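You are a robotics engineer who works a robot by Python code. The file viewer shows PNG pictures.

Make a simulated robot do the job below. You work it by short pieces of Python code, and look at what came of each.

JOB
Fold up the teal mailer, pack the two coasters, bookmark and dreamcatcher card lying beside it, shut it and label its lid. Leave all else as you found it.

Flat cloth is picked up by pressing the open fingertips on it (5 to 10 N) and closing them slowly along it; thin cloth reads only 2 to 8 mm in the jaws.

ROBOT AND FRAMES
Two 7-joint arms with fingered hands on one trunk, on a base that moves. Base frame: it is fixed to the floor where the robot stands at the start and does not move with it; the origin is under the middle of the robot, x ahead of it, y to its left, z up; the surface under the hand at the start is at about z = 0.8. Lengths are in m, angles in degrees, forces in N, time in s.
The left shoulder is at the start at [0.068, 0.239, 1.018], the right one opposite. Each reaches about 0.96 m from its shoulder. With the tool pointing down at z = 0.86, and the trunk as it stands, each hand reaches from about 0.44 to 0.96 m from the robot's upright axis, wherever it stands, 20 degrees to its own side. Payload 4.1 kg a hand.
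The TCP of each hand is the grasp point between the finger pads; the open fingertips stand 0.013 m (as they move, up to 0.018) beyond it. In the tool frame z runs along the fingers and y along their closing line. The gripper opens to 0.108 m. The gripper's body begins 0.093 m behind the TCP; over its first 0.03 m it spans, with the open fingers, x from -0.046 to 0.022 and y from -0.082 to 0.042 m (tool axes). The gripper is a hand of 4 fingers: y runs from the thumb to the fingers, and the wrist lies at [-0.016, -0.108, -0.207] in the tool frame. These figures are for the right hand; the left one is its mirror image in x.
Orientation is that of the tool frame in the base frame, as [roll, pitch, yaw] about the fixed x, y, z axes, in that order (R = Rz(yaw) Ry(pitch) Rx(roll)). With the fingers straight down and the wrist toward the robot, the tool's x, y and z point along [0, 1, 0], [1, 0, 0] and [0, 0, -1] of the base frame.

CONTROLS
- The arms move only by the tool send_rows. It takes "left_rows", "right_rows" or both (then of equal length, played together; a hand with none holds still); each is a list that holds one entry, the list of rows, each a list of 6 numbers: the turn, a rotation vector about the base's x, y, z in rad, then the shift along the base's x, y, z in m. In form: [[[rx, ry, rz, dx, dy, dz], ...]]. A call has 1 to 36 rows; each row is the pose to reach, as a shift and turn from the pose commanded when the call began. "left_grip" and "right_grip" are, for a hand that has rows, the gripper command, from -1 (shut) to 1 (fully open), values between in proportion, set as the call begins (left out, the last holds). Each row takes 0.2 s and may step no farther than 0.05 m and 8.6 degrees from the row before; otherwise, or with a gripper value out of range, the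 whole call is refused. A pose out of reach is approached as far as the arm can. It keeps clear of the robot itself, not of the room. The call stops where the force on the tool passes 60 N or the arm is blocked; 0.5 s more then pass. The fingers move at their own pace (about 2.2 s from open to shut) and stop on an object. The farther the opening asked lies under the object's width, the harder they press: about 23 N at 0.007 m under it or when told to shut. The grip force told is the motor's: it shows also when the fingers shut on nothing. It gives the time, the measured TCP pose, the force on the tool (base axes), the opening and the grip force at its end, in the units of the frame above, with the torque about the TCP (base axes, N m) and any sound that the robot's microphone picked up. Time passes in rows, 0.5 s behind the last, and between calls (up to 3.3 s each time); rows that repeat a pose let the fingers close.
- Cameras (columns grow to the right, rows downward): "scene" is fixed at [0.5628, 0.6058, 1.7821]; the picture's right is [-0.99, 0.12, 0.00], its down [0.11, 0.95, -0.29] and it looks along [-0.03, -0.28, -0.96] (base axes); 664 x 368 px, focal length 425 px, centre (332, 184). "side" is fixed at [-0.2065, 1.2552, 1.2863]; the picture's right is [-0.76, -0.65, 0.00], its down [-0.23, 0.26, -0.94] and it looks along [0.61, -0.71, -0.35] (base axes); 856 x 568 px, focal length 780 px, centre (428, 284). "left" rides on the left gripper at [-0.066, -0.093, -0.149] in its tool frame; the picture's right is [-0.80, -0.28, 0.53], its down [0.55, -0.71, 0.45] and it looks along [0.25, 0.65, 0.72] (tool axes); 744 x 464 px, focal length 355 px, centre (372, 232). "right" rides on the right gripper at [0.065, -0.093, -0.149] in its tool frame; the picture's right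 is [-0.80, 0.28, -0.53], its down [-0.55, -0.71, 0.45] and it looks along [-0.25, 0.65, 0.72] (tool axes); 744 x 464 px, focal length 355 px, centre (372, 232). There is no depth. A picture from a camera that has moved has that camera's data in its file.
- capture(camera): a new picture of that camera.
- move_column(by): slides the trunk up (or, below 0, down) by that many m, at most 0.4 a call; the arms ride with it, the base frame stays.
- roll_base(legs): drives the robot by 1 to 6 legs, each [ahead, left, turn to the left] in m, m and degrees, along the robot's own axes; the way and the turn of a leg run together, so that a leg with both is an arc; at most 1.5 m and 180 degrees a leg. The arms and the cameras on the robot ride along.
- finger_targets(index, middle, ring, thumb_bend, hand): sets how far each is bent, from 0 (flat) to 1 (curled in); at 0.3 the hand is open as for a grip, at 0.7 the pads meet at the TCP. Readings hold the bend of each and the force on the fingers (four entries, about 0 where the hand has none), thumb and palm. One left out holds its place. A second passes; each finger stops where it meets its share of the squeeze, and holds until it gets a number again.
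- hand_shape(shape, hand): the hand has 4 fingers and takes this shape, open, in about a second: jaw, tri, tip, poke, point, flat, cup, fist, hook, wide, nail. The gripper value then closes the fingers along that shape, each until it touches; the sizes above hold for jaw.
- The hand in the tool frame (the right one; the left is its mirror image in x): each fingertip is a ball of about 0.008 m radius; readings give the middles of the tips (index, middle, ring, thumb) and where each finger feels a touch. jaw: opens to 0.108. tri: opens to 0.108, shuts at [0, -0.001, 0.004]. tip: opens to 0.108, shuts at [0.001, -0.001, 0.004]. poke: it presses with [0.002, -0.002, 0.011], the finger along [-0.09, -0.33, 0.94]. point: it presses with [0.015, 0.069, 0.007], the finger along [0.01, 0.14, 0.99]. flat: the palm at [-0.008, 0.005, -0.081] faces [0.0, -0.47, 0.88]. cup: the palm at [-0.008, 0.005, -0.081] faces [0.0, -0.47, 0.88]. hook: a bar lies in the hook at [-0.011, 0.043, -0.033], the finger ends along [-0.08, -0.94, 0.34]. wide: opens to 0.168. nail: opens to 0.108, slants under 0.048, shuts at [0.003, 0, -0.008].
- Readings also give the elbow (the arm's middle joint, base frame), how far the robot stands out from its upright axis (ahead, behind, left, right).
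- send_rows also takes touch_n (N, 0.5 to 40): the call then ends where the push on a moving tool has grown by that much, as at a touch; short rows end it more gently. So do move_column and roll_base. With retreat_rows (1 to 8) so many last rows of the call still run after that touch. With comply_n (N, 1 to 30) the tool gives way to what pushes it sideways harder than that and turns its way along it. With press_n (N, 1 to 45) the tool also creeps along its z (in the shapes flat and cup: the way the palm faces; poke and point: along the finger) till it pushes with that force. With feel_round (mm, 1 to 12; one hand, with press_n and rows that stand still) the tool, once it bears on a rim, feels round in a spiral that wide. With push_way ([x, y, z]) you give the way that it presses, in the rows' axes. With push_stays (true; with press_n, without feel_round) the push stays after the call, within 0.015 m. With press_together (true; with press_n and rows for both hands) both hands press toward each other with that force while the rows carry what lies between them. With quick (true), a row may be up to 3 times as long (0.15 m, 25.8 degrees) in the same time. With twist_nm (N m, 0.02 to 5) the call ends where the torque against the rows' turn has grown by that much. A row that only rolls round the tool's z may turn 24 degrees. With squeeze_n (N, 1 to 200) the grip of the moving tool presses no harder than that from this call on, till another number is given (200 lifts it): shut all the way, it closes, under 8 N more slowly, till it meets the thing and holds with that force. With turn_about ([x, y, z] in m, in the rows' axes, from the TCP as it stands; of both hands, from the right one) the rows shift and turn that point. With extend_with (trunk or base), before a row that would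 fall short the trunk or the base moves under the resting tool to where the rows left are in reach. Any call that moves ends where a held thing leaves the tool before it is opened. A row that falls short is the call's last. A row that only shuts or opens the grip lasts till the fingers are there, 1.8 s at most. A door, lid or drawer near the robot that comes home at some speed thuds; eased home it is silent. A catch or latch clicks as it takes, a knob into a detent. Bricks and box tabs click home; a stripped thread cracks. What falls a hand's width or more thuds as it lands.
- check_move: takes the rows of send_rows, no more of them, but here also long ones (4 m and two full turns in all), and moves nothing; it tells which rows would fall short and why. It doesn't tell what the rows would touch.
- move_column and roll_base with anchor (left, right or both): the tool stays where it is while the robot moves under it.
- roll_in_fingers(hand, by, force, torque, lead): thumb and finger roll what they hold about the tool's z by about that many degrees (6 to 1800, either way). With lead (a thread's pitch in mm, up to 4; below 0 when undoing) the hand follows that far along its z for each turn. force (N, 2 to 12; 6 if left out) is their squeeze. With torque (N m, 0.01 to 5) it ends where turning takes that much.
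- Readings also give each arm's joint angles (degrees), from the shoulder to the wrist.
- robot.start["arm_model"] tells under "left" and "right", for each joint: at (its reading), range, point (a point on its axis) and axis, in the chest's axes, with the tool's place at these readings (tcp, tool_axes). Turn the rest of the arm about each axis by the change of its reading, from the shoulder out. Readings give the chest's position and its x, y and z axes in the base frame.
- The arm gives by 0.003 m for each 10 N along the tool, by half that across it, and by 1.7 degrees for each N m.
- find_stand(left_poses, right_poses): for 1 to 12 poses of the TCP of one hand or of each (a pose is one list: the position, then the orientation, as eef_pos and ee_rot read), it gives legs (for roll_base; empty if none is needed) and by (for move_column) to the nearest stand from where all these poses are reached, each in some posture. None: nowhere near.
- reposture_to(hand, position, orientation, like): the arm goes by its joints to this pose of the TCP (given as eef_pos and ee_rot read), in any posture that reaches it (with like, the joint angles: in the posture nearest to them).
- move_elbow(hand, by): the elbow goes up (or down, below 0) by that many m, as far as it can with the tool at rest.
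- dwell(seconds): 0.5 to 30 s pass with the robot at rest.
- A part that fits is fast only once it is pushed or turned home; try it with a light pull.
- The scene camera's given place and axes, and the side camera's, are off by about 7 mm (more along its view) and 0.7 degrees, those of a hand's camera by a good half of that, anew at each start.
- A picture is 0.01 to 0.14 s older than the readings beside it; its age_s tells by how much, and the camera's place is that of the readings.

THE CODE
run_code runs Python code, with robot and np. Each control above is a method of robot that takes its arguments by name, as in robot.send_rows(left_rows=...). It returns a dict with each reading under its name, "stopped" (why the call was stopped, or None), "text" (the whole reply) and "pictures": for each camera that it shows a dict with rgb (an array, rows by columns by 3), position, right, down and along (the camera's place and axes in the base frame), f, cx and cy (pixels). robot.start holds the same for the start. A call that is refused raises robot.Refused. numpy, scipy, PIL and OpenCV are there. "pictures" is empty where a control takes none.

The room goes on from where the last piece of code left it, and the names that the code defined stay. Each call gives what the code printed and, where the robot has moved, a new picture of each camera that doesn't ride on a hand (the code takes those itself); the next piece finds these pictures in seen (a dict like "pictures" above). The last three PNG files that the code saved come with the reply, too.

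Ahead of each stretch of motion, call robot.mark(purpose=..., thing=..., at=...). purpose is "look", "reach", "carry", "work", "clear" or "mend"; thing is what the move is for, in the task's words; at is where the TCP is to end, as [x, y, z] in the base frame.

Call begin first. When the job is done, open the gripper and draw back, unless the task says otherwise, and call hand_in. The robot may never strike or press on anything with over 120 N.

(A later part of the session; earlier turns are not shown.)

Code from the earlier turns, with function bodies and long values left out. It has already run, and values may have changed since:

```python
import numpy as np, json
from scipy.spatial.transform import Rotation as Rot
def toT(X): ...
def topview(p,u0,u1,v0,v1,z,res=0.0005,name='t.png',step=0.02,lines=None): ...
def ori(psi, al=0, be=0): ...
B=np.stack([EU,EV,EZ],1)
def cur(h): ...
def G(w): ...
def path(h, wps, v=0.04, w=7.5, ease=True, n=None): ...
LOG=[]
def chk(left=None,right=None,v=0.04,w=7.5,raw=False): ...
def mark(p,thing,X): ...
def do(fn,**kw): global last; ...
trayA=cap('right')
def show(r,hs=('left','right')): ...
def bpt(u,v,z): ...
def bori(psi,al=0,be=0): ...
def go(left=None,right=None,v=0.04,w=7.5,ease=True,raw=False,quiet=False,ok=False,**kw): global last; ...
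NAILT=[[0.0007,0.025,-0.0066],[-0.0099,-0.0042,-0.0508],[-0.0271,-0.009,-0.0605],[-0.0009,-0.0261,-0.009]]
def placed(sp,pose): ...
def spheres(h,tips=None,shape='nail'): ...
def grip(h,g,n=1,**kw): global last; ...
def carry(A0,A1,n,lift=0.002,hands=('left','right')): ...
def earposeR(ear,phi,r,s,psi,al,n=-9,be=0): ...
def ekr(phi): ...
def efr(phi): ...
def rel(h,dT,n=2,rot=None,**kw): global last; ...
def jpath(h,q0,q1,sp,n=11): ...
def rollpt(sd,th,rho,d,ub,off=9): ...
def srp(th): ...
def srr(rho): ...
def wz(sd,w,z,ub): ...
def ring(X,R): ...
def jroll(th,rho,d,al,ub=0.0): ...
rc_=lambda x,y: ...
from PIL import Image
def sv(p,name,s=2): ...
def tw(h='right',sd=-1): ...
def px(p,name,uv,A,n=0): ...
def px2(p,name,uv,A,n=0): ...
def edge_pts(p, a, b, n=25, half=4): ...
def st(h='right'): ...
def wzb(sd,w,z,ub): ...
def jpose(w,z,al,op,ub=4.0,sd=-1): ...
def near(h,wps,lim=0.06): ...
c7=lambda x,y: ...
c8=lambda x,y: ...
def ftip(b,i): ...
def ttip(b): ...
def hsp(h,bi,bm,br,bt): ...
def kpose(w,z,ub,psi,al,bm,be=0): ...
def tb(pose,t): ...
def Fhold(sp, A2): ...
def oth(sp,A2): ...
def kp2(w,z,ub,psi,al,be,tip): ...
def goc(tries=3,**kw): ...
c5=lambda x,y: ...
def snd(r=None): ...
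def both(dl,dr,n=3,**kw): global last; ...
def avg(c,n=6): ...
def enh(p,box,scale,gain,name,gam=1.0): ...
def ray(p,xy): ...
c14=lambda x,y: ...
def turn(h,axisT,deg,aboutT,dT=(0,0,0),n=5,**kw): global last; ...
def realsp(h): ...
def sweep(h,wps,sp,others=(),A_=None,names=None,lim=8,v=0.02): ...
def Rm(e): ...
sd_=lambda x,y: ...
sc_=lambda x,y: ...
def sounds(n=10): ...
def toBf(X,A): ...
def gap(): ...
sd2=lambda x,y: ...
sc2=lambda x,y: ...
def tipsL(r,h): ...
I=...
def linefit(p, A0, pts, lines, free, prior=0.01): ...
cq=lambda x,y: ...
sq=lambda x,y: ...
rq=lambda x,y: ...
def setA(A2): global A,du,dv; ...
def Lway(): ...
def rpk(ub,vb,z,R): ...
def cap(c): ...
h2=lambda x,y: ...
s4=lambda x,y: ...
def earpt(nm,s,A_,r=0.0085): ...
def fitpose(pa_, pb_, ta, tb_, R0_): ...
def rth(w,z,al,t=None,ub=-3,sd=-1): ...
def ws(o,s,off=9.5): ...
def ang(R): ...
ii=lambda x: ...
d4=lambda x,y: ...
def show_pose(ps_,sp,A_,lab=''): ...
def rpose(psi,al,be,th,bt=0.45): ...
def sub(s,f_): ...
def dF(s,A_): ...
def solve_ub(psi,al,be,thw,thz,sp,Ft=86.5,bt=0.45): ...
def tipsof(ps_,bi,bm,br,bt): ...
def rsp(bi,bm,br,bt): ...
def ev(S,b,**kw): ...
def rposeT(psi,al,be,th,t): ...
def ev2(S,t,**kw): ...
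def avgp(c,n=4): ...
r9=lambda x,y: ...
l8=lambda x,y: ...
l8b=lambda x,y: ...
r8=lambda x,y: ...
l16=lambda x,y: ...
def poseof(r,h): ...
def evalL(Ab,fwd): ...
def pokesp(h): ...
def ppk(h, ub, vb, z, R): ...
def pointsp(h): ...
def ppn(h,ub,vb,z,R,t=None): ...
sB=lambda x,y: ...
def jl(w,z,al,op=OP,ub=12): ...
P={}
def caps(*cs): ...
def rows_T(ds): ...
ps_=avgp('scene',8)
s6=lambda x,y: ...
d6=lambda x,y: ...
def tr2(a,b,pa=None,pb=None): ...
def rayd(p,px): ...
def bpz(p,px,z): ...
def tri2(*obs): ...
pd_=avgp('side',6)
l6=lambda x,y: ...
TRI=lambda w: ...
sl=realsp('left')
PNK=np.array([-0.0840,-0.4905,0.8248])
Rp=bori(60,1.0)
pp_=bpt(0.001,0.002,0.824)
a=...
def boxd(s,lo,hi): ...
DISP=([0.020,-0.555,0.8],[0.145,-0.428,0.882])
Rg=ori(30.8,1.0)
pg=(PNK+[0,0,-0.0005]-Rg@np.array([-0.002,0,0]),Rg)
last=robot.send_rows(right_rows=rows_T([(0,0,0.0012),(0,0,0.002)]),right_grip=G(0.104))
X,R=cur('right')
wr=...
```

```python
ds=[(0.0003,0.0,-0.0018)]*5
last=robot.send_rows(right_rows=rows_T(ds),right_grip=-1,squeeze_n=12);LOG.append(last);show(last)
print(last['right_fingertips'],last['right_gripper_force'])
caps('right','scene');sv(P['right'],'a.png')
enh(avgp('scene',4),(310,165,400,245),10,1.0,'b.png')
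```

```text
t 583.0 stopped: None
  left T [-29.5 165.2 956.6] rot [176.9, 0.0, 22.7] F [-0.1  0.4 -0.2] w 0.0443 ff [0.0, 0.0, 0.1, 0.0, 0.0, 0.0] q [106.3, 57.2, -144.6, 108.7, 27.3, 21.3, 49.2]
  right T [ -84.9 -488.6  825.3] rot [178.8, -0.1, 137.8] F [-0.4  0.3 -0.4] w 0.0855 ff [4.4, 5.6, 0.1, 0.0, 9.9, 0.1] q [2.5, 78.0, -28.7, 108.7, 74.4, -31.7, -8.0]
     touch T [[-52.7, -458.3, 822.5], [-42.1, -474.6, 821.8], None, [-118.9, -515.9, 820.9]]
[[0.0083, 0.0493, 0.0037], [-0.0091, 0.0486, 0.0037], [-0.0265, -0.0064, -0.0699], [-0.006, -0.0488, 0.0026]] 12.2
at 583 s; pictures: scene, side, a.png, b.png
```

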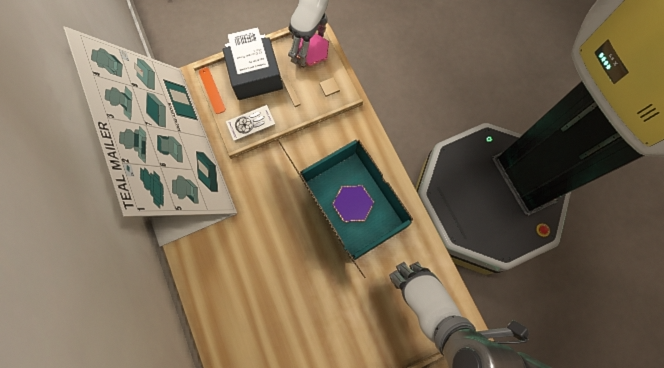

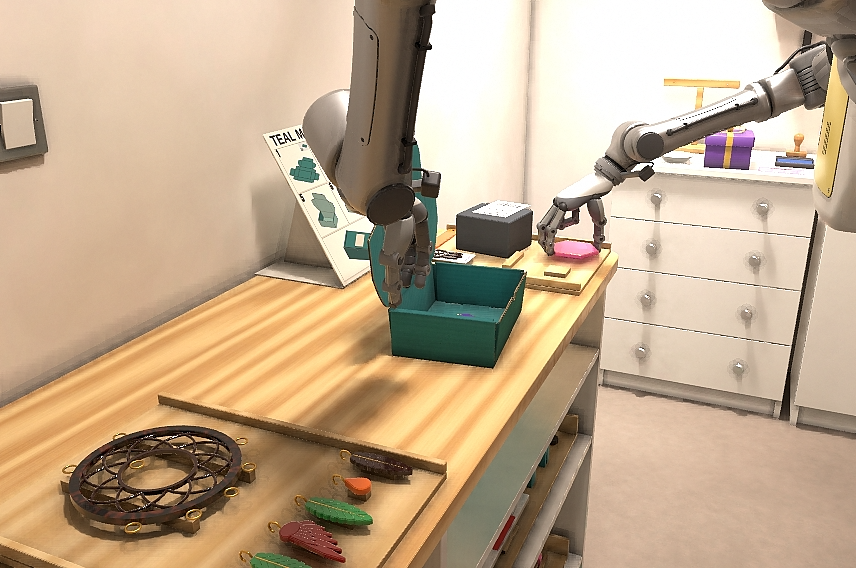

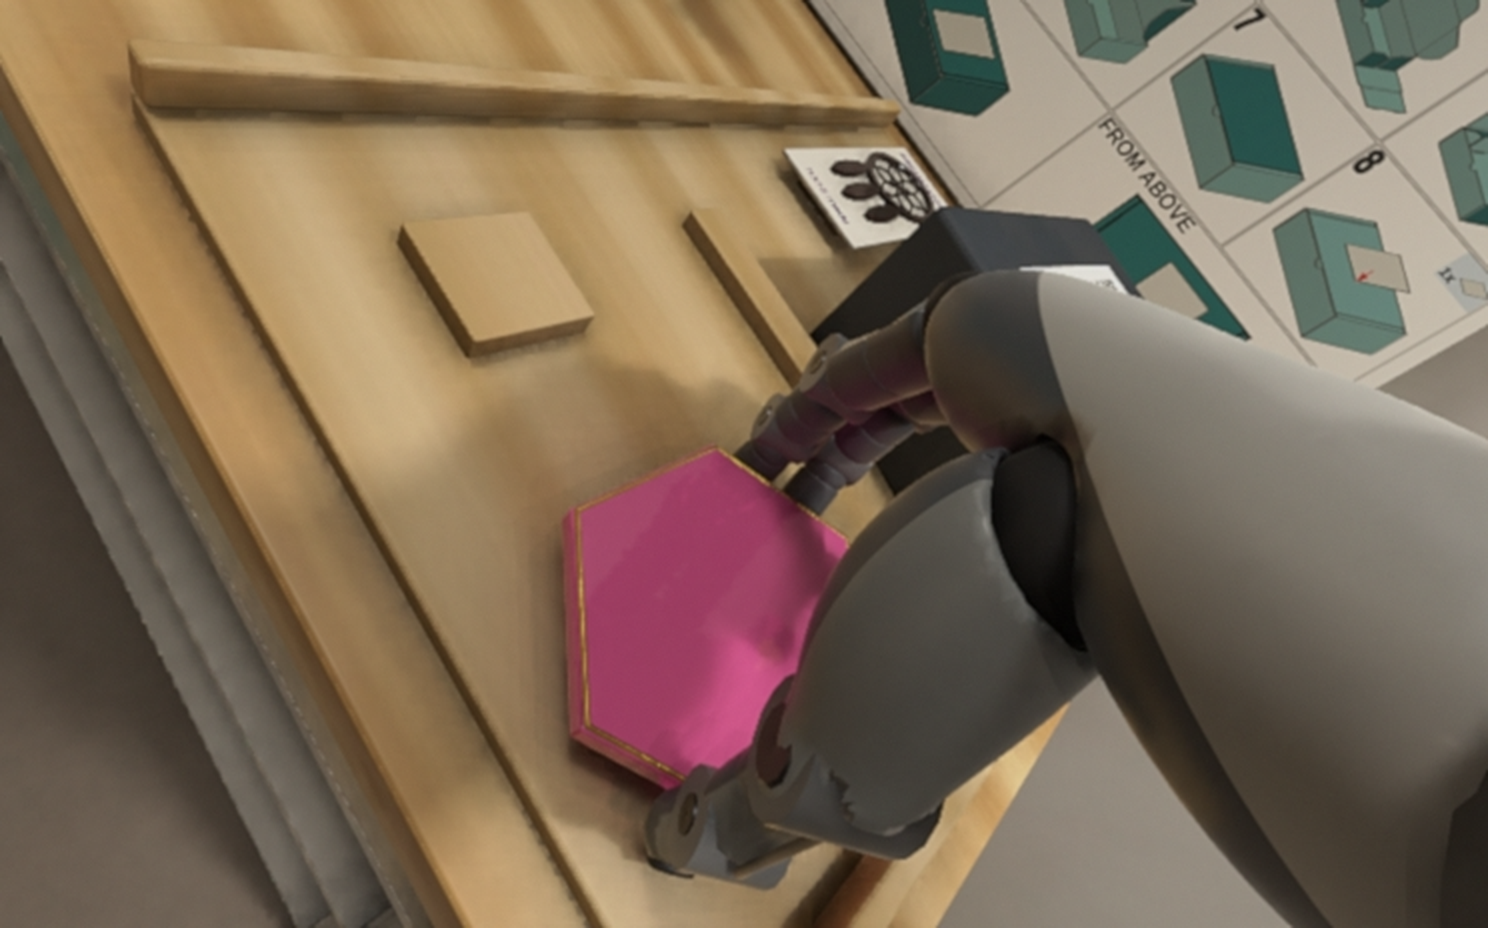

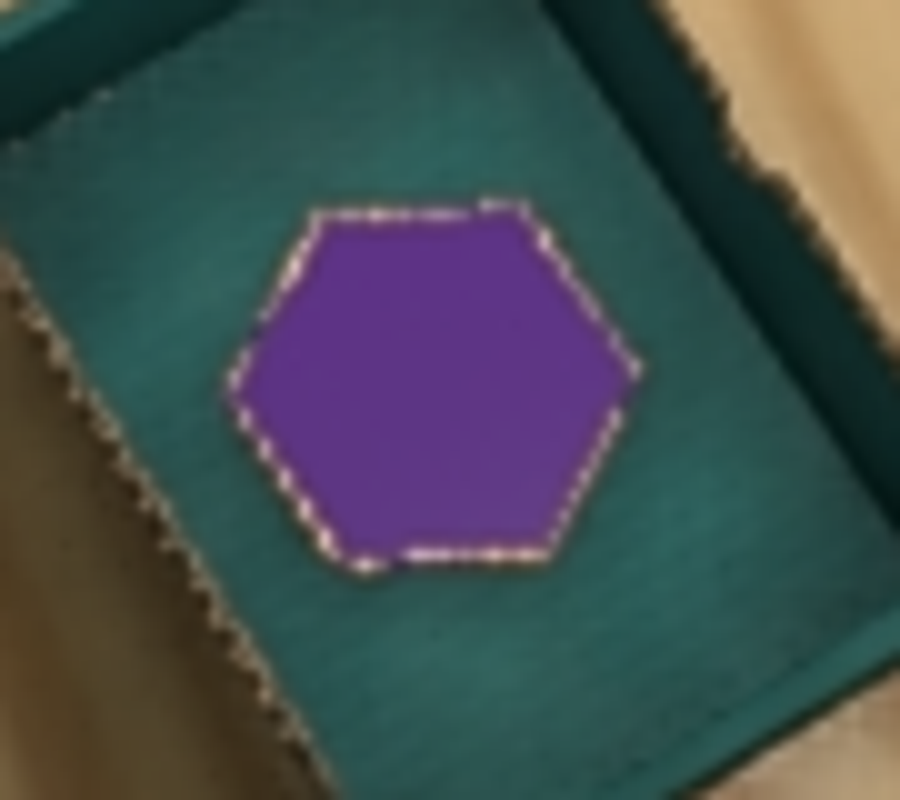

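```python
s10=lambda x,y:(x/10+310,y/10+165)
Q=np.array([bpz(P['scene'],s10(*c),0.8105) for c in [(317,210),(522,203),(643,370),(550,556),(345,570),(226,388)]]);print(Q.mean(0))
X,R=cur('right')
Rp=bori(60,1.0);pp_=bpt(0.001,0.002,0.827)
wr=[(X+[0,0,0.03],R),(X+[0.002,0.06,0.07],ori(34,1)),(np.array([-0.038,-0.17,0.912]),ori(58,1)),(pp_+[0,-0.006,0.06],Rp),(pp_+[0,0,0.03],Rp),(pp_,Rp)]
print([boxd(placed(spheres('right',TRI(0.086),'jaw'),p_),[0.015,-0.555,0.8],[0.145,-0.42,0.883])[0] for p_ in path('right',wr)])
mark('carry','pink coaster',pp_-[0,0,0.009])
go(right=wr,v=0.038)
rel('right',(0,0,-0.013),n=4,touch_n=2.0)
caps('right','left');sv(P['right'],'a.png')
```

```text
[-0.01223183 -0.07264189  0.8105    ]
[37, 37, 43, 61, 89, 113, 138, 159, 185, 213, 246, 261, 254, 237, 230]
t 587.4 stopped: None
  left T [-27.4 165.7 956.4] rot [176.8, 0.1, 22.6] F [-0.6 -0.   0.4] w 0.0443 ff [0.1, 0.1, 0.0, 0.1, 0.1, 0.0] q [106.3, 57.3, -144.5, 109.0, 27.3, 21.2, 49.2]
  right T [-11.  -69.8 826.2] rot [179.0, -0.2, 174.2] F [ 0.1 -0.2 -0.7] w 0.085 ff [4.5, 4.9, 0.0, 0.0, 9.5, 0.0] q [38.4, 39.3, -54.4, 107.0, 56.9, -56.0, -4.9]
     touch T [[-1.9, -25.7, 822.5], [14.6, -33.5, 823.0], None, [-22.4, -112.2, 822.4]]
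t 588.9 stopped: stopped in row 4 (right hand): the force on the tool changed by as much as was asked; the commanded pose now lies on the row's line, as far along as the tool got
  left T [-27.5 165.7 956.3] rot [176.8, 0.1, 22.6] F [ 0.4 -0.5  0.1] w 0.0443 ff [0.0, 0.1, 0.1, 0.0, 0.0, 0.0] q [106.3, 57.3, -144.5, 108.9, 27.3, 21.2, 49.2]
  right T [-11.2 -70.5 817.8] rot [178.9, -0.2, 174.2] F [ 0.3  0.6 -0.7] w 0.0849 ff [4.3, 5.0, 0.1, 0.1, 9.3, 0.0] q [37.9, 38.9, -54.7, 106.0, 56.7, -55.1, -5.7]
     touch T [[-1.8, -26.2, 813.8], [14.7, -33.9, 814.7], None, [-21.5, -111.9, 814.7]]
at 589 s; pictures: scene, side, a.png
```

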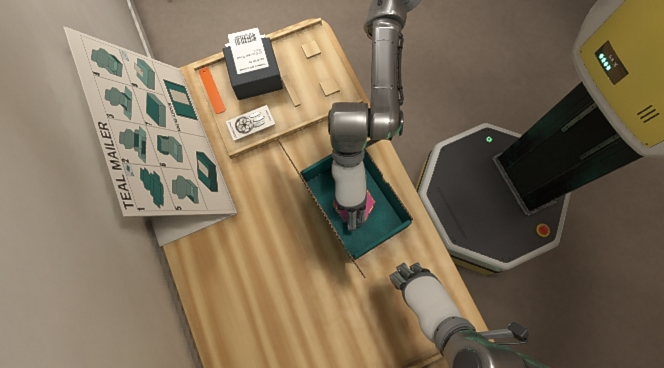

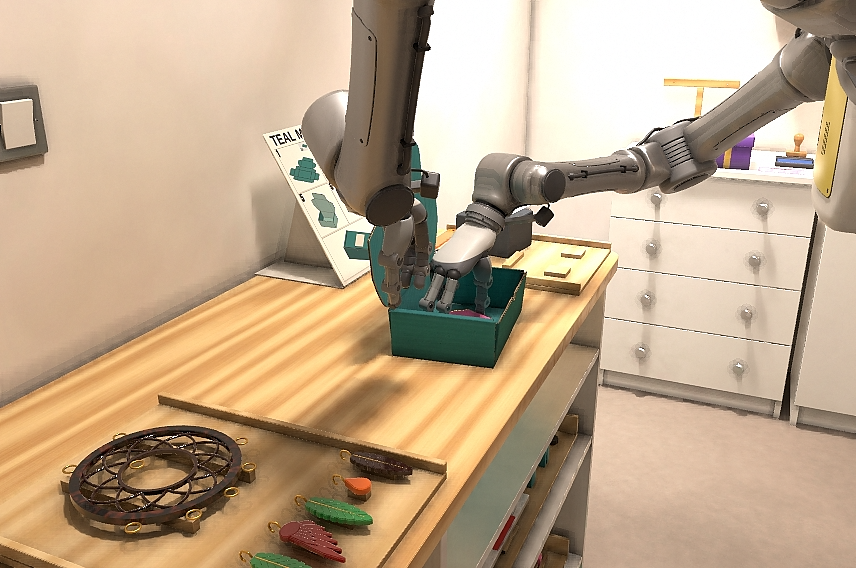

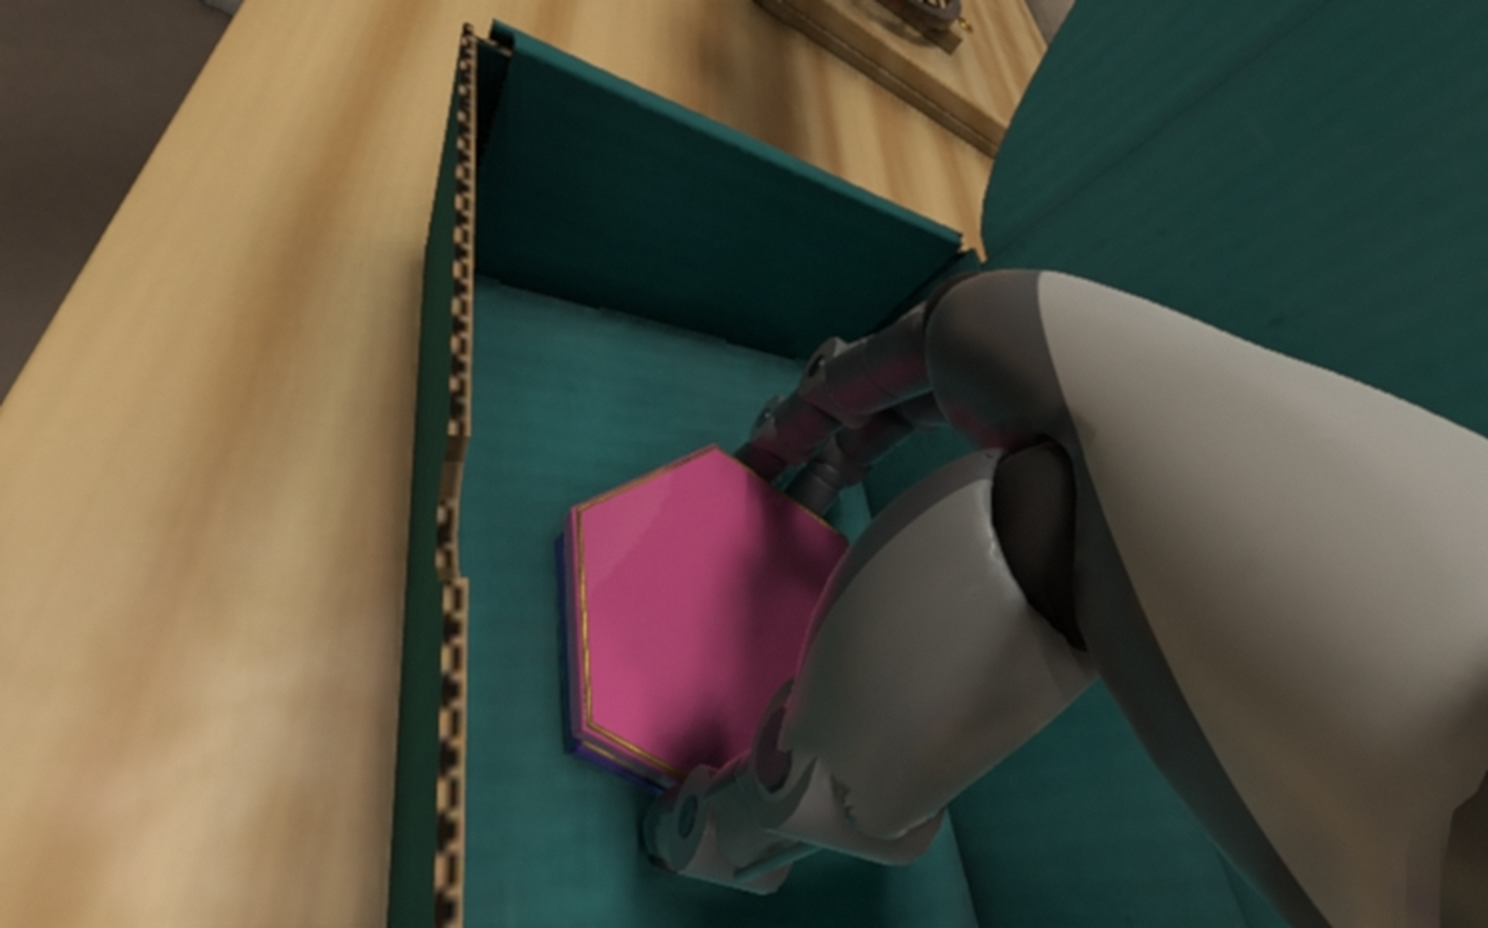

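```python
print(NAILT)
seen_=set()
for r in LOG:
    for h in ('left','right'):
        if r.get(h+'_shape')=='nail':
            k=(h,round(r[h+'_gripper_width']*500))
            if k not in seen_: seen_.add(k);print(h,r[h+'_gripper_width'],r[h+'_fingertips'],r[h+'_eef_pos'][2],r[h+'_finger forces'])
def obb(s,c0,c1,c3,ztop):
    c0,c1,c3=map(np.array,(c0,c1,c3));e1=c1-c0;L1=np.linalg.norm(e1);e1/=L1;e2=np.array([-e1[1],e1[0]]);L2=(c3-c0)@e2
    if L2<0: e2=-e2;L2=-L2
    q=np.c_[(s[0][:,:2]-c0)@e1,(s[0][:,:2]-c0)@e2,s[0][:,2]]
    d=np.linalg.norm(np.maximum(np.maximum(np.array([0,0,0.8])-q,q-np.array([L1,L2,ztop])),0),axis=1)-s[1];i=d.argmin();return round(d[i]*1000),s[2][i]
disp=lambda s:obb(s,(0.0267,-0.420),(0.1395,-0.435),(0.0102,-0.530),0.883)
for vv in (-0.486,-0.47):
  for al in (0,-3,-6):
    ps=(np.array([0.192,vv,0.808]),ori(0,al))
    print(vv,al,disp(placed(spheres('right',[[0.005,0.025,-0.007],[-0.01,-0.008,-0.055],[-0.027,-0.008,-0.061],[0,-0.025,-0.007]],'nail'),ps)))
enh(trayA,(270,220,420,330),9,1.0,'a.png')
enh(avgp('scene',8),(190,55,250,125),14,1.0,'b.png')
```

```text
[[0.0007, 0.025, -0.0066], [-0.0099, -0.0042, -0.0508], [-0.0271, -0.009, -0.0605], [-0.0009, -0.0261, -0.009]]
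right 0.1036 [[0.0001, 0.0574, 0.004], [-0.01, -0.0031, -0.0445], [-0.0277, -0.0077, -0.0554], [-0.0073, -0.0603, 0.0022]] 1.0378 [0.0, 0.1, 0.0, 0.0, 0.0, 0.0]
right 0.0342 [[0.0007, 0.025, -0.0066], [-0.0099, -0.0042, -0.0508], [-0.0271, -0.009, -0.0605], [-0.0009, -0.0261, -0.009]] 0.8512 [0.1, 0.0, 0.0, 0.0, 0.0, 0.1]
right 0.0356 [[0.0007, 0.025, -0.0066], [-0.0099, -0.0042, -0.0508], [-0.0271, -0.009, -0.0605], [-0.0007, -0.0281, -0.0091]] 0.8041 [0.0, 0.0, 0.0, 0.0, 7.0, 0.1]
left 0.108 [[-0.0016, 0.071, -0.0008], [0.0094, -0.0029, -0.0452], [0.0275, -0.008, -0.0529], [0.0065, -0.0679, -0.0007]] 0.8082 [7.7, 0.0, 0.0, 0.0, 3.5, 0.1]
left 0.0364 [[-0.0009, 0.0255, -0.0081], [0.0089, -0.0043, -0.0507], [0.0276, -0.0086, -0.0604], [0.0013, -0.0275, -0.009]] 0.8042 [5.7, 0.0, 0.0, 0.1, 0.0, 0.0]
left 0.0427 [[-0.0012, 0.025, -0.0081], [0.0089, -0.0043, -0.0507], [0.0276, -0.0086, -0.0604], [0.0024, -0.0311, -0.008]] 0.8148 [6.9, 0.1, 0.0, 0.0, 5.9, 0.1]
left 0.0372 [[0.0, 0.0253, -0.0084], [0.0089, -0.0043, -0.0507], [0.0276, -0.0086, -0.0604], [0.0011, -0.0275, -0.0101]] 0.8019 [3.9, 0.0, 0.2, 0.1, 25.5, 0.0]
left 0.0347 [[-0.0014, 0.027, -0.0069], [0.0089, -0.0043, -0.0507], [0.0276, -0.0086, -0.0604], [0.0004, -0.0244, -0.0084]] 0.8033 [2.1, 0.0, 0.1, 0.0, 25.2, 0.1]
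-0.486 0 (3, 't2')
-0.486 -3 (4, 't2')
-0.486 -6 (5, 't2')
-0.47 0 (1, 't2')
-0.47 -3 (2, 't2')
-0.47 -6 (3, 't2')
at 589 s; pictures: a.png, b.png
```

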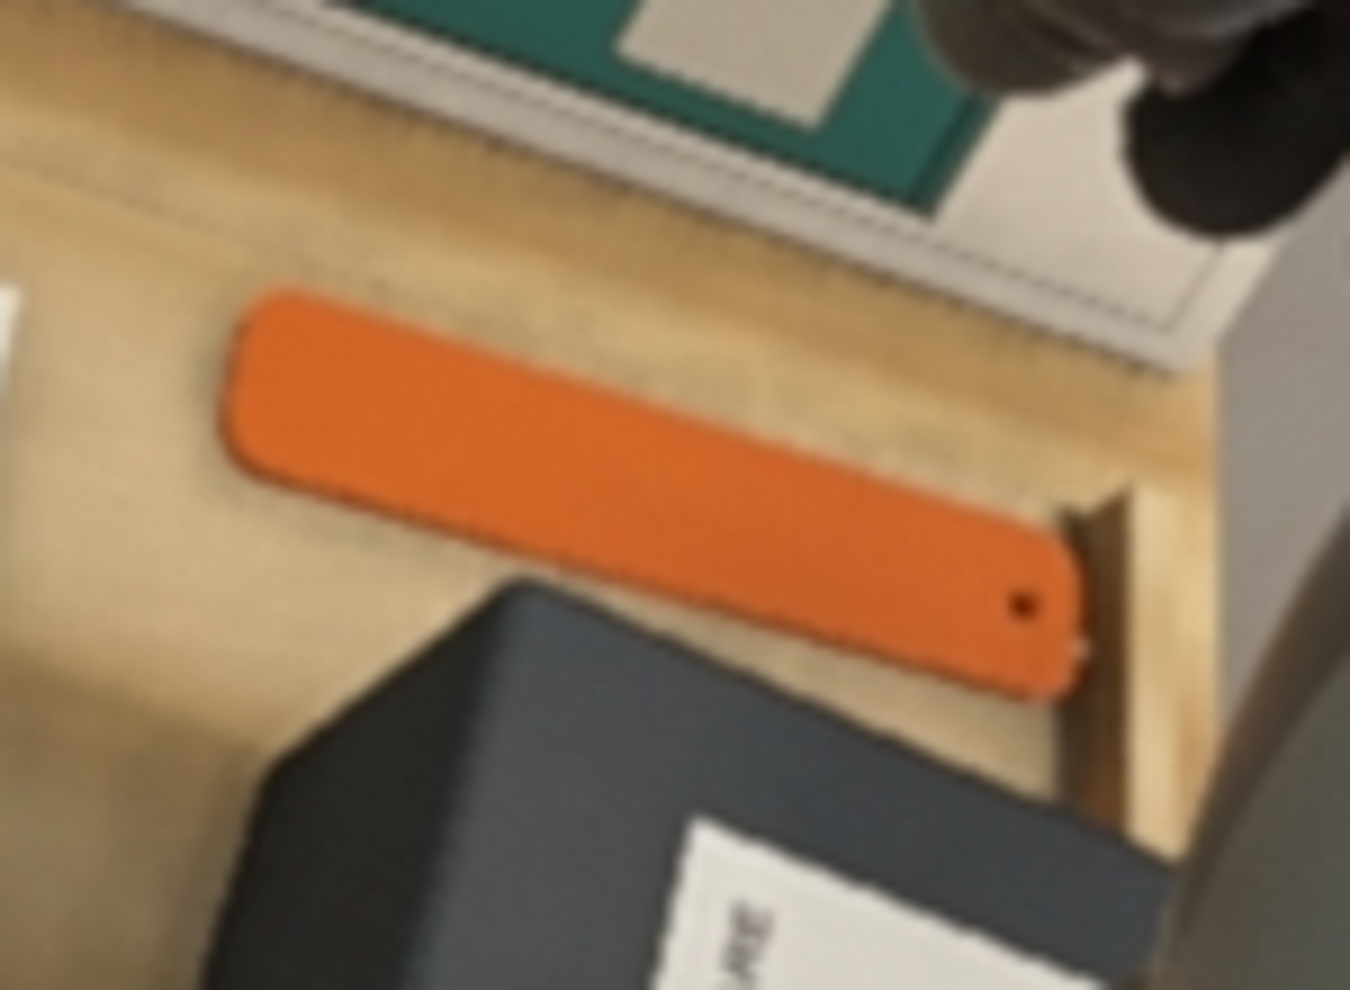

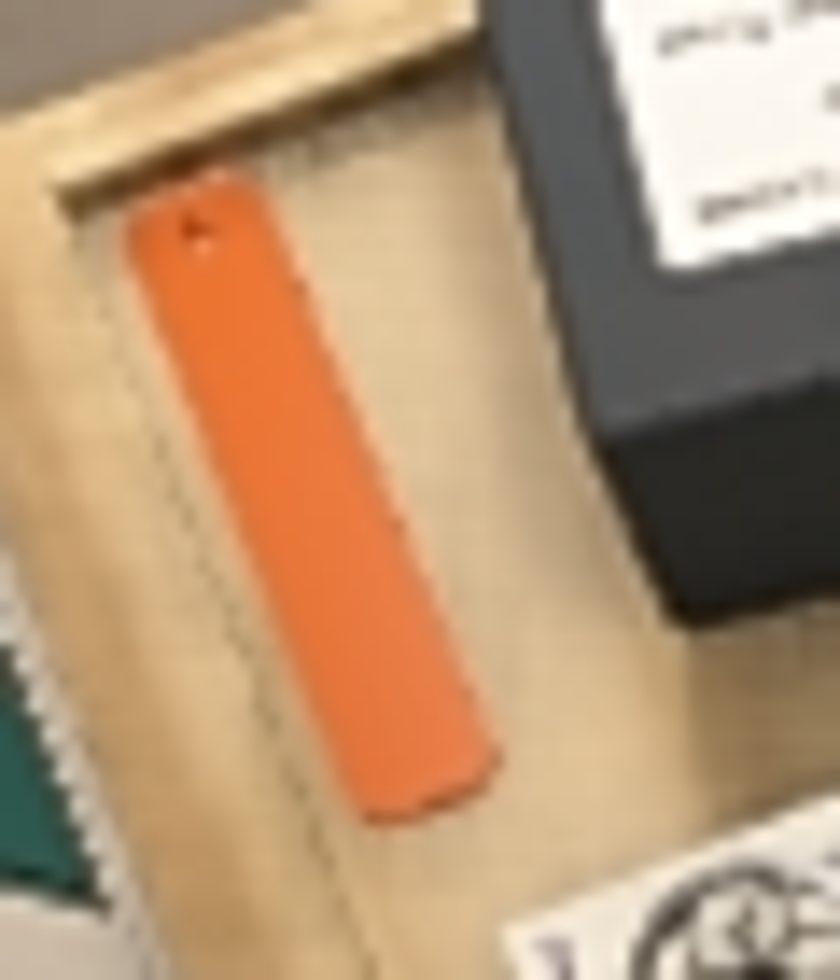

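```python
X,R=cur('right')
mark('clear','pink coaster',X+[0,0,0.08])
last=robot.send_rows(right_rows=rows_T([(0,0,0.0005),(0,0,0.001),(0,0,0.002)]),right_grip=G(0.104));LOG.append(last);show(last)
X,R=cur('right')
goc(right=[(X+[0,0,0.03],R),(X+[0,-0.008,0.068],R),(np.array([-0.03,-0.13,0.91]),ori(60,1))])
do('hand_shape',shape='nail',hand='right')
BM=np.array([0.1923,-0.487,0.813])
spN=spheres('right',NAILT,'nail');spO=spheres('right',[[0.0001,0.06,0.004],[-0.01,-0.003,-0.045],[-0.0277,-0.008,-0.055],[-0.007,-0.061,0.002]],'jaw')
hv=(np.array([0.195,-0.488,0.872]),ori(0,-1))
wr=[(np.array([-0.02,-0.28,0.915]),ori(40,1)),(np.array([0.07,-0.40,0.92]),ori(15,0)),(np.array([0.185,-0.475,0.908]),ori(2,-1)),hv]
sweep('right',wr,spO,[],lim=30,v=0.04)
print([disp(placed(spN,p_)) for p_ in path('right',wr)])
chk(right=wr+[(np.array([0.193,-0.488,0.81]),ori(0,-1))])
print(G(0.034))
```

```text
t 590.8 stopped: None
  left T [-27.4 165.7 956.5] rot [176.8, 0.1, 22.6] F [-0.3 -0.6  0.6] w 0.0443 ff [0.1, 0.0, 0.0, 0.0, 0.1, 0.1] q [106.3, 57.3, -144.5, 109.0, 27.3, 21.2, 49.2]
  right T [-11.5 -71.1 818.2] rot [178.9, -0.3, 174.3] F [ 0.2 -0.5  0.2] w 0.1043 ff [0.0, 0.0, 0.0, 0.1, 0.0, 0.0] q [38.1, 38.9, -54.7, 106.1, 56.7, -55.3, -5.6]
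t 592.3 stopped: None
  left T [-27.2 165.7 956.2] rot [176.8, 0.1, 22.6] F [-0.3  0.1  0. ] w 0.0443 ff [0.0, 0.1, 0.1, 0.0, 0.0, 0.0] q [106.3, 57.2, -144.5, 108.9, 27.3, 21.2, 49.2]
  right T [ -28.9 -129.4  911.1] rot [179.1, 0.4, 166.8] F [ 0.3  0.3 -0.7] w 0.1044 ff [0.1, 0.0, 0.0, 0.0, 0.1, 0.0] q [37.2, 50.1, -47.2, 121.1, 57.9, -61.8, 6.2]
t 593.2 stopped: None
  left T [-27.5 165.4 956.5] rot [176.8, 0.1, 22.6] F [-0.4 -0.2  0. ] w 0.0443 ff [0.0, 0.0, 0.0, 0.0, 0.1, 0.0] q [106.3, 57.3, -144.5, 108.9, 27.3, 21.2, 49.2]
  right T [ -29.2 -129.4  911.3] rot [179.1, 0.3, 166.9] F [-0.   0.3 -0.5] w 0.1046 ff [0.0, 0.1, 0.0, 0.0, 0.1, 0.0] q [37.2, 50.0, -47.2, 121.1, 57.9, -61.8, 6.2]
[-29, -170, 912] [] {}
[-27, -209, 913] [] {}
[-24, -244, 914] [] {}
[-21, -275, 915] [] {}
[-14, -302, 916] [] {}
[-1, -327, 917] [] {}
[17, -349, 918] [] {}
[38, -370, 919] [] {}
[61, -392, 920] [] {}
[88, -414, 920] [] {}
[125, -437, 918] [] {}
[162, -458, 914] [] {}
[185, -475, 908] [] {}
[195, -488, 872] [] {}
[(235, 't2'), (202, 't2'), (172, 't2'), (145, 'r2'), (116, 'r2'), (90, 't3'), (60, 't3'), (44, 't3'), (38, 't3'), (35, 'i3'), (33, 't3'), (33, 't3'), (16, 't2'), (7, 't2')]
rows [16]
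every row is in reach
right fingertips at the last pose, as now bent (base frame): [[0.846, 0.059, 0.804], [0.789, 0.031, 0.86], [0.79, 0.012, 0.87], [0.733, 0.016, 0.809]]
-0.37037037037037035
at 593 s; pictures: scene, side
```

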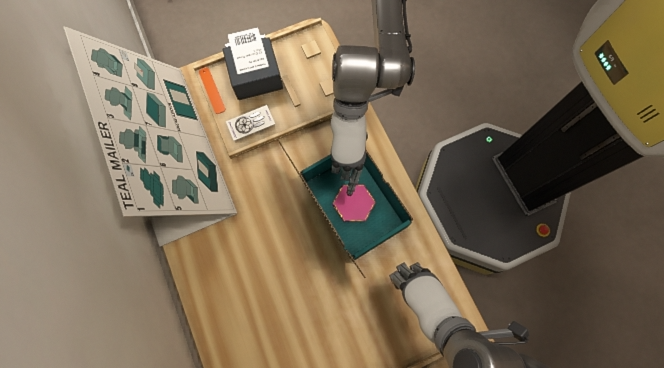

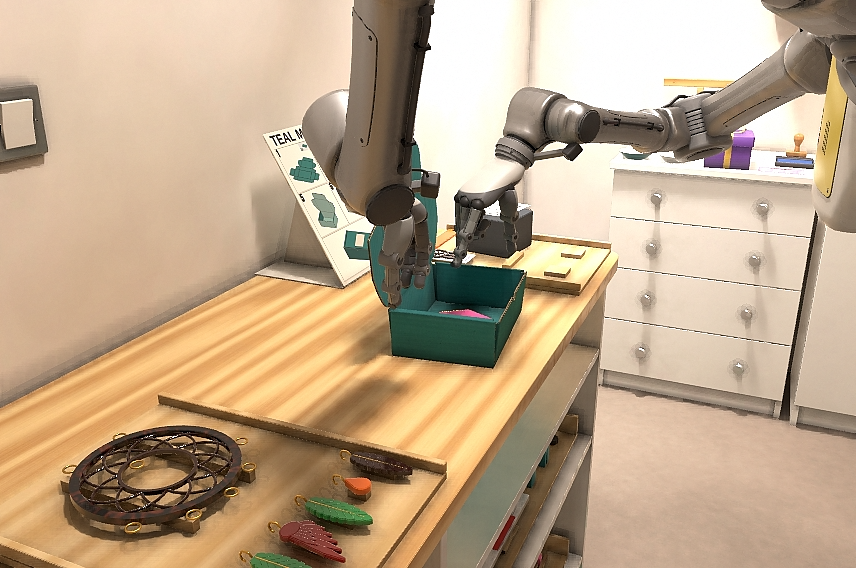

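```python
mark('reach','bookmark',[0.193,-0.488,0.812])
hv=(np.array([0.197,-0.488,0.868]),ori(0,-1));wr[-2]=(np.array([0.188,-0.476,0.908]),ori(2,-1));wr[-1]=hv
goc(right=wr,v=0.04,right_grip=G(0.035))
print(last['right_fingertips'],np.round(ang(cur('right')[1]),1))
pr=avgp('right',3);ps2=avgp('scene',4);pd_=avgp('side',4)
enh(pr,(0,0,744,464),2,1.0,'a.png');enh(pd_,(400,150,560,290),7,0.9,'b.png');enh(ps2,(170,20,300,140),8,1.0,'c.png')
```

```text
t 597.1 stopped: None
  left T [-28.  164.4 955.5] rot [177.0, 0.0, 22.7] F [ 0.3  0.  -0.5] w 0.0443 ff [0.0, 0.1, 0.0, 0.1, 0.0, 0.1] q [106.3, 57.3, -144.5, 109.1, 27.2, 21.1, 49.1]
  right T [ 196.7 -487.7  868.1] rot [-178.7, 0.1, 106.8] F [-0.5 -0.   0.5] w 0.0355 ff [0.0, 0.1, 0.0, 0.0, 0.1, 0.1] q [45.7, 48.0, -37.7, 59.8, 54.9, -51.4, 13.7]
[[0.0004, 0.0247, -0.0076], [-0.0091, -0.0041, -0.0512], [-0.0265, -0.0076, -0.0596], [-0.0012, -0.0254, -0.0088]] [ 0 -1  0]
at 597 s; pictures: scene, side, a.png, b.png, c.png
```

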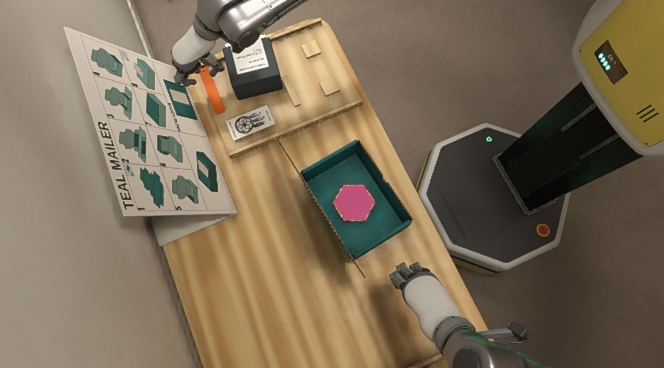

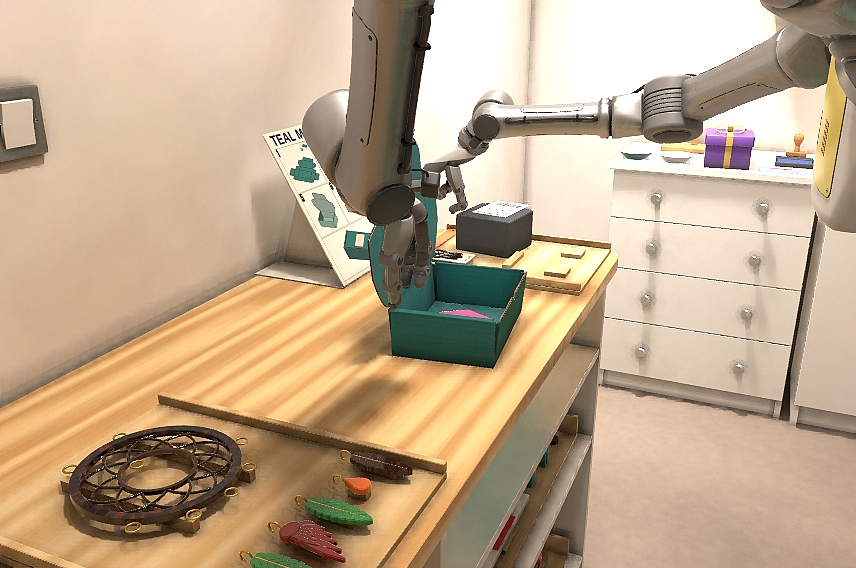

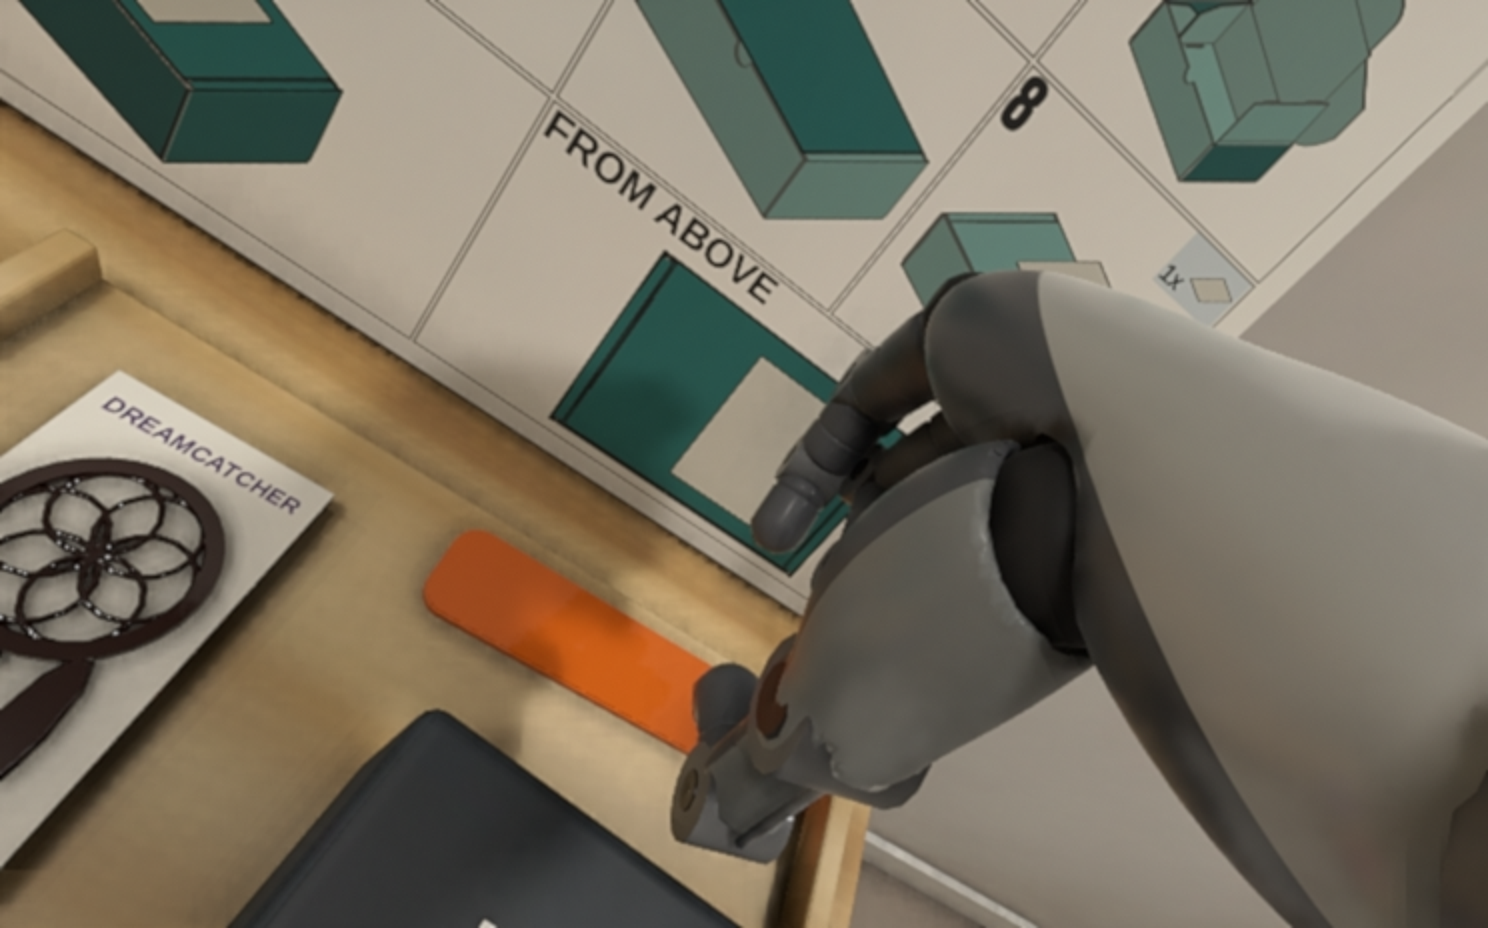

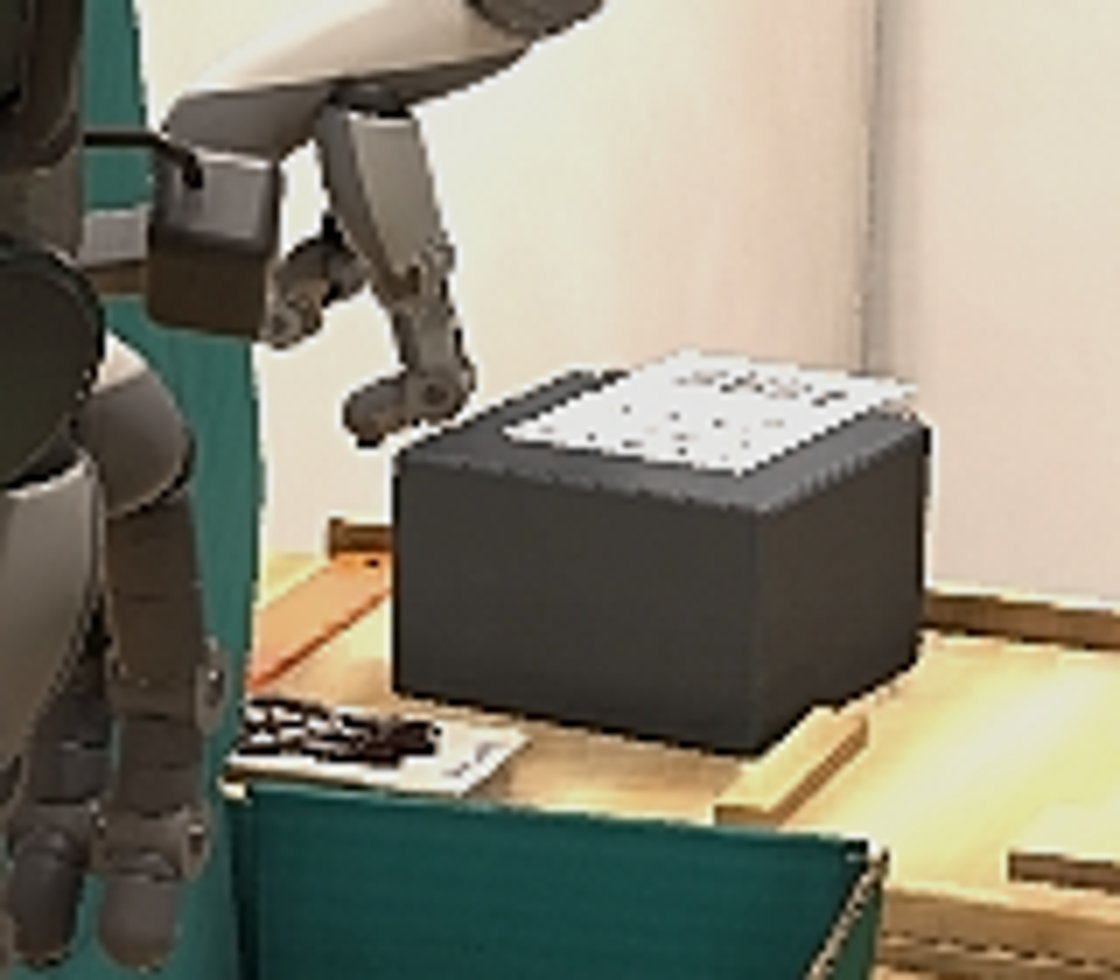

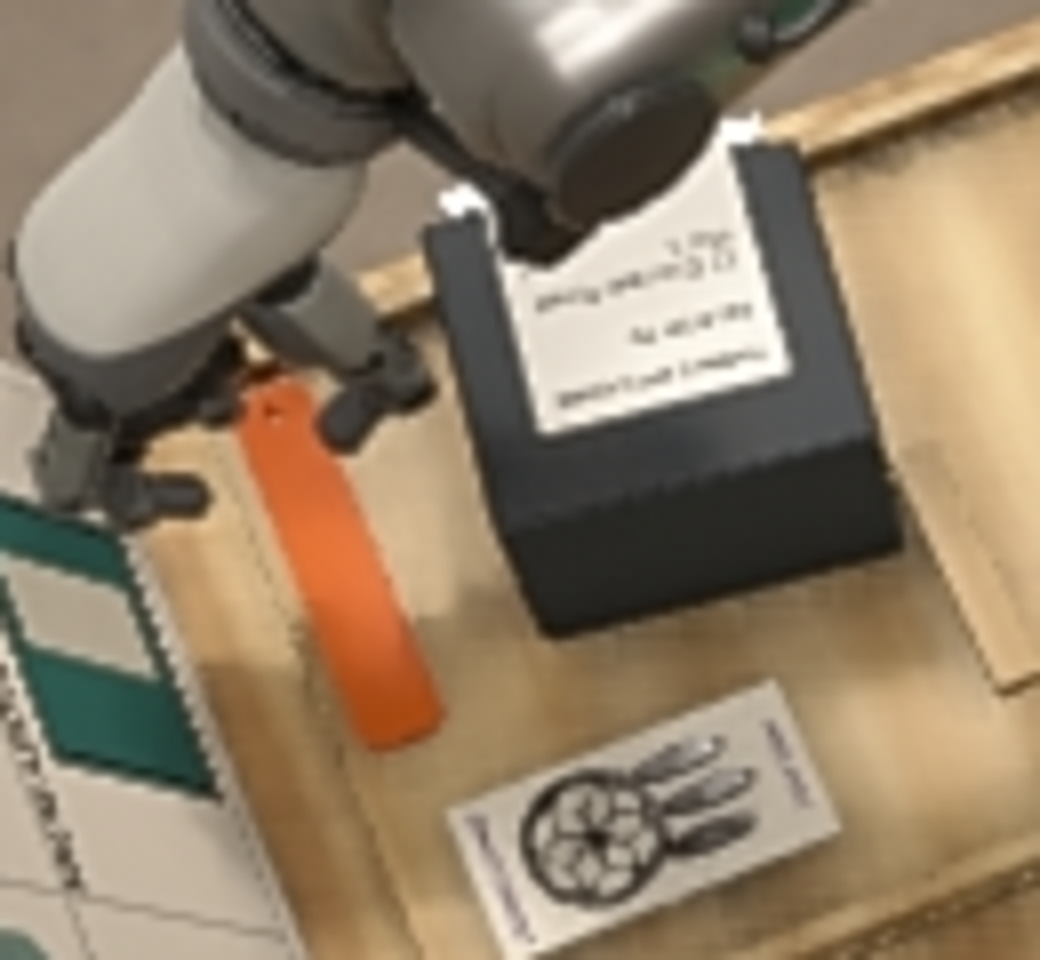

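```python
def edges(p,box,col):
    im=p['rgb'][box[1]:box[3],box[0]:box[2]].astype(float);import cv2
    big=cv2.resize(im,None,fx=4,fy=4,interpolation=cv2.INTER_CUBIC)
    s=col(big);return s
import cv2
def bm_pts(p,box,z):
    s=edges(p,box,lambda b:(b[...,0]-b[...,1])/(b[...,0]+10))
    thr=(np.percentile(s,97)+np.median(s))/2
    m=(s>thr).astype(np.uint8);cs,_=cv2.findContours(m,cv2.RETR_EXTERNAL,cv2.CHAIN_APPROX_NONE);c=max(cs,key=cv2.contourArea)[:,0]
    return np.array([bpz(p,((x+0.5)/4+box[0],(y+0.5)/4+box[1]),z) for x,y in c[::3]])*1000
for z in (0.810,0.813,0.816):
  for nm,p,box in (('hand',pr,(200,255,360,385)),('scene',ps_,(195,62,230,118)),('trayA',trayA,(285,245,400,305))):
    Q=bm_pts(p,box,z)
    o=[]
    for v0,v1 in ((-450,-432),(-495,-475)):
        q=Q[(Q[:,1]>v0)&(Q[:,1]<v1)];m=q[:,0].mean();o+=[q[q[:,0]<m,0].mean().round(1),q[q[:,0]>m,0].mean().round(1)]
    print(z,nm,o,Q[:,1].max().round(1),Q[:,1].min().round(1))
print(bpz(pr,h2(440,710),0.881),bpz(pr,h2(740,928),0.881))
print(tri2((pr,h2(120,371)),(ps_,s6(298,812)),(trayA,h2(444,475))),tri2((pr,h2(333,494)),(ps_,s6(247,697)),(trayA,h2(544,504))))
print(tri2((pr,h2(103,279)),(ps_,s6(273,917))))
```

```text
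0.81 hand [np.float64(177.0), np.float64(206.1), np.float64(177.1), np.float64(205.8)] -419.6 -514.5
0.81 scene [np.float64(179.7), np.float64(207.1), np.float64(179.7), np.float64(206.4)] -419.6 -565.0
0.81 trayA [np.float64(178.4), np.float64(207.5), np.float64(178.1), np.float64(207.1)] -418.1 -560.5
0.813 hand [np.float64(176.0), np.float64(204.7), np.float64(176.2), np.float64(204.4)] -419.7 -513.1
0.813 scene [np.float64(179.6), np.float64(206.8), np.float64(179.6), np.float64(206.3)] -418.0 -562.9
0.813 trayA [np.float64(176.9), np.float64(205.8), np.float64(176.6), np.float64(205.4)] -417.2 -558.4
0.816 hand [np.float64(175.1), np.float64(203.4), np.float64(175.2), np.float64(203.0)] -419.7 -511.8
0.816 scene [np.float64(179.5), np.float64(206.6), np.float64(179.5), np.float64(206.1)] -416.3 -560.8
0.816 trayA [np.float64(175.4), np.float64(204.1), np.float64(175.1), np.float64(203.6)] -416.2 -556.4
[ 0.14043685 -0.43501488  0.881     ] [ 0.13081313 -0.50363424  0.881     ]
(array([ 188.4, -331.9,  819.5]), [[-2.4, -1.3], [-0.4, 0.2], [0.7, 1.1]]) (array([ 188.8, -387.3,  820.4]), [[-0.5, -1.9], [0.0, 0.2], [0.8, 0.9]])
(array([ 215.1, -302.4,  800.2]), [[-2.5, 0.9], [-0.5, -0.0]])
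at 597 s; pictures: none, as the robot has not moved
```

```python
I=topview(pr,0.12,0.26,-0.54,-0.30,0.809,res=0.0002,name=None,step=0.01)
a=np.array(I).astype(float);Image.fromarray(np.clip((a-60)*1.9,0,255).astype(np.uint8)).save('a.png')
I=topview(ps_,0.12,0.26,-0.58,-0.30,0.809,res=0.0002,name=None,step=0.01)
a=np.array(I).astype(float);Image.fromarray(np.clip((a-110)*2,0,255).astype(np.uint8)).save('b.png')
for r in LOG:
    for h in ('left','right'):
        if r.get(h+'_shape')=='nail' and max(r[h+'_finger forces'])>1:
            R=B.T@Rot.from_euler('xyz',r[h+'_ee_rot'],degrees=True).as_matrix();X=toT(r[h+'_eef_pos']);t=np.array(r[h+'_fingertips'])
            print(r['time'],h,np.round(ang(R),1),'tipz',round((X+R@t[0])[2]*1000,1),round((X+R@t[3])[2]*1000,1),r[h+'_finger forces'],r[h+'_fingertips'][0],r[h+'_fingertips'][3],r[h+'_touch'])
```

```text
Traceback (most recent call last):
  File "code335", line 1, in <module>
    I=topview(pr,0.12,0.26,-0.54,-0.30,0.809,res=0.0002,name=None,step=0.01)
  File "code6", line 12, in topview
    I=Image.fromarray(im);d=ImageDraw.Draw(I,'RGBA')
TypeError: Cannot handle this data type: (1, 1, 3), <f8
at 597 s; pictures: none, as the robot has not moved
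```

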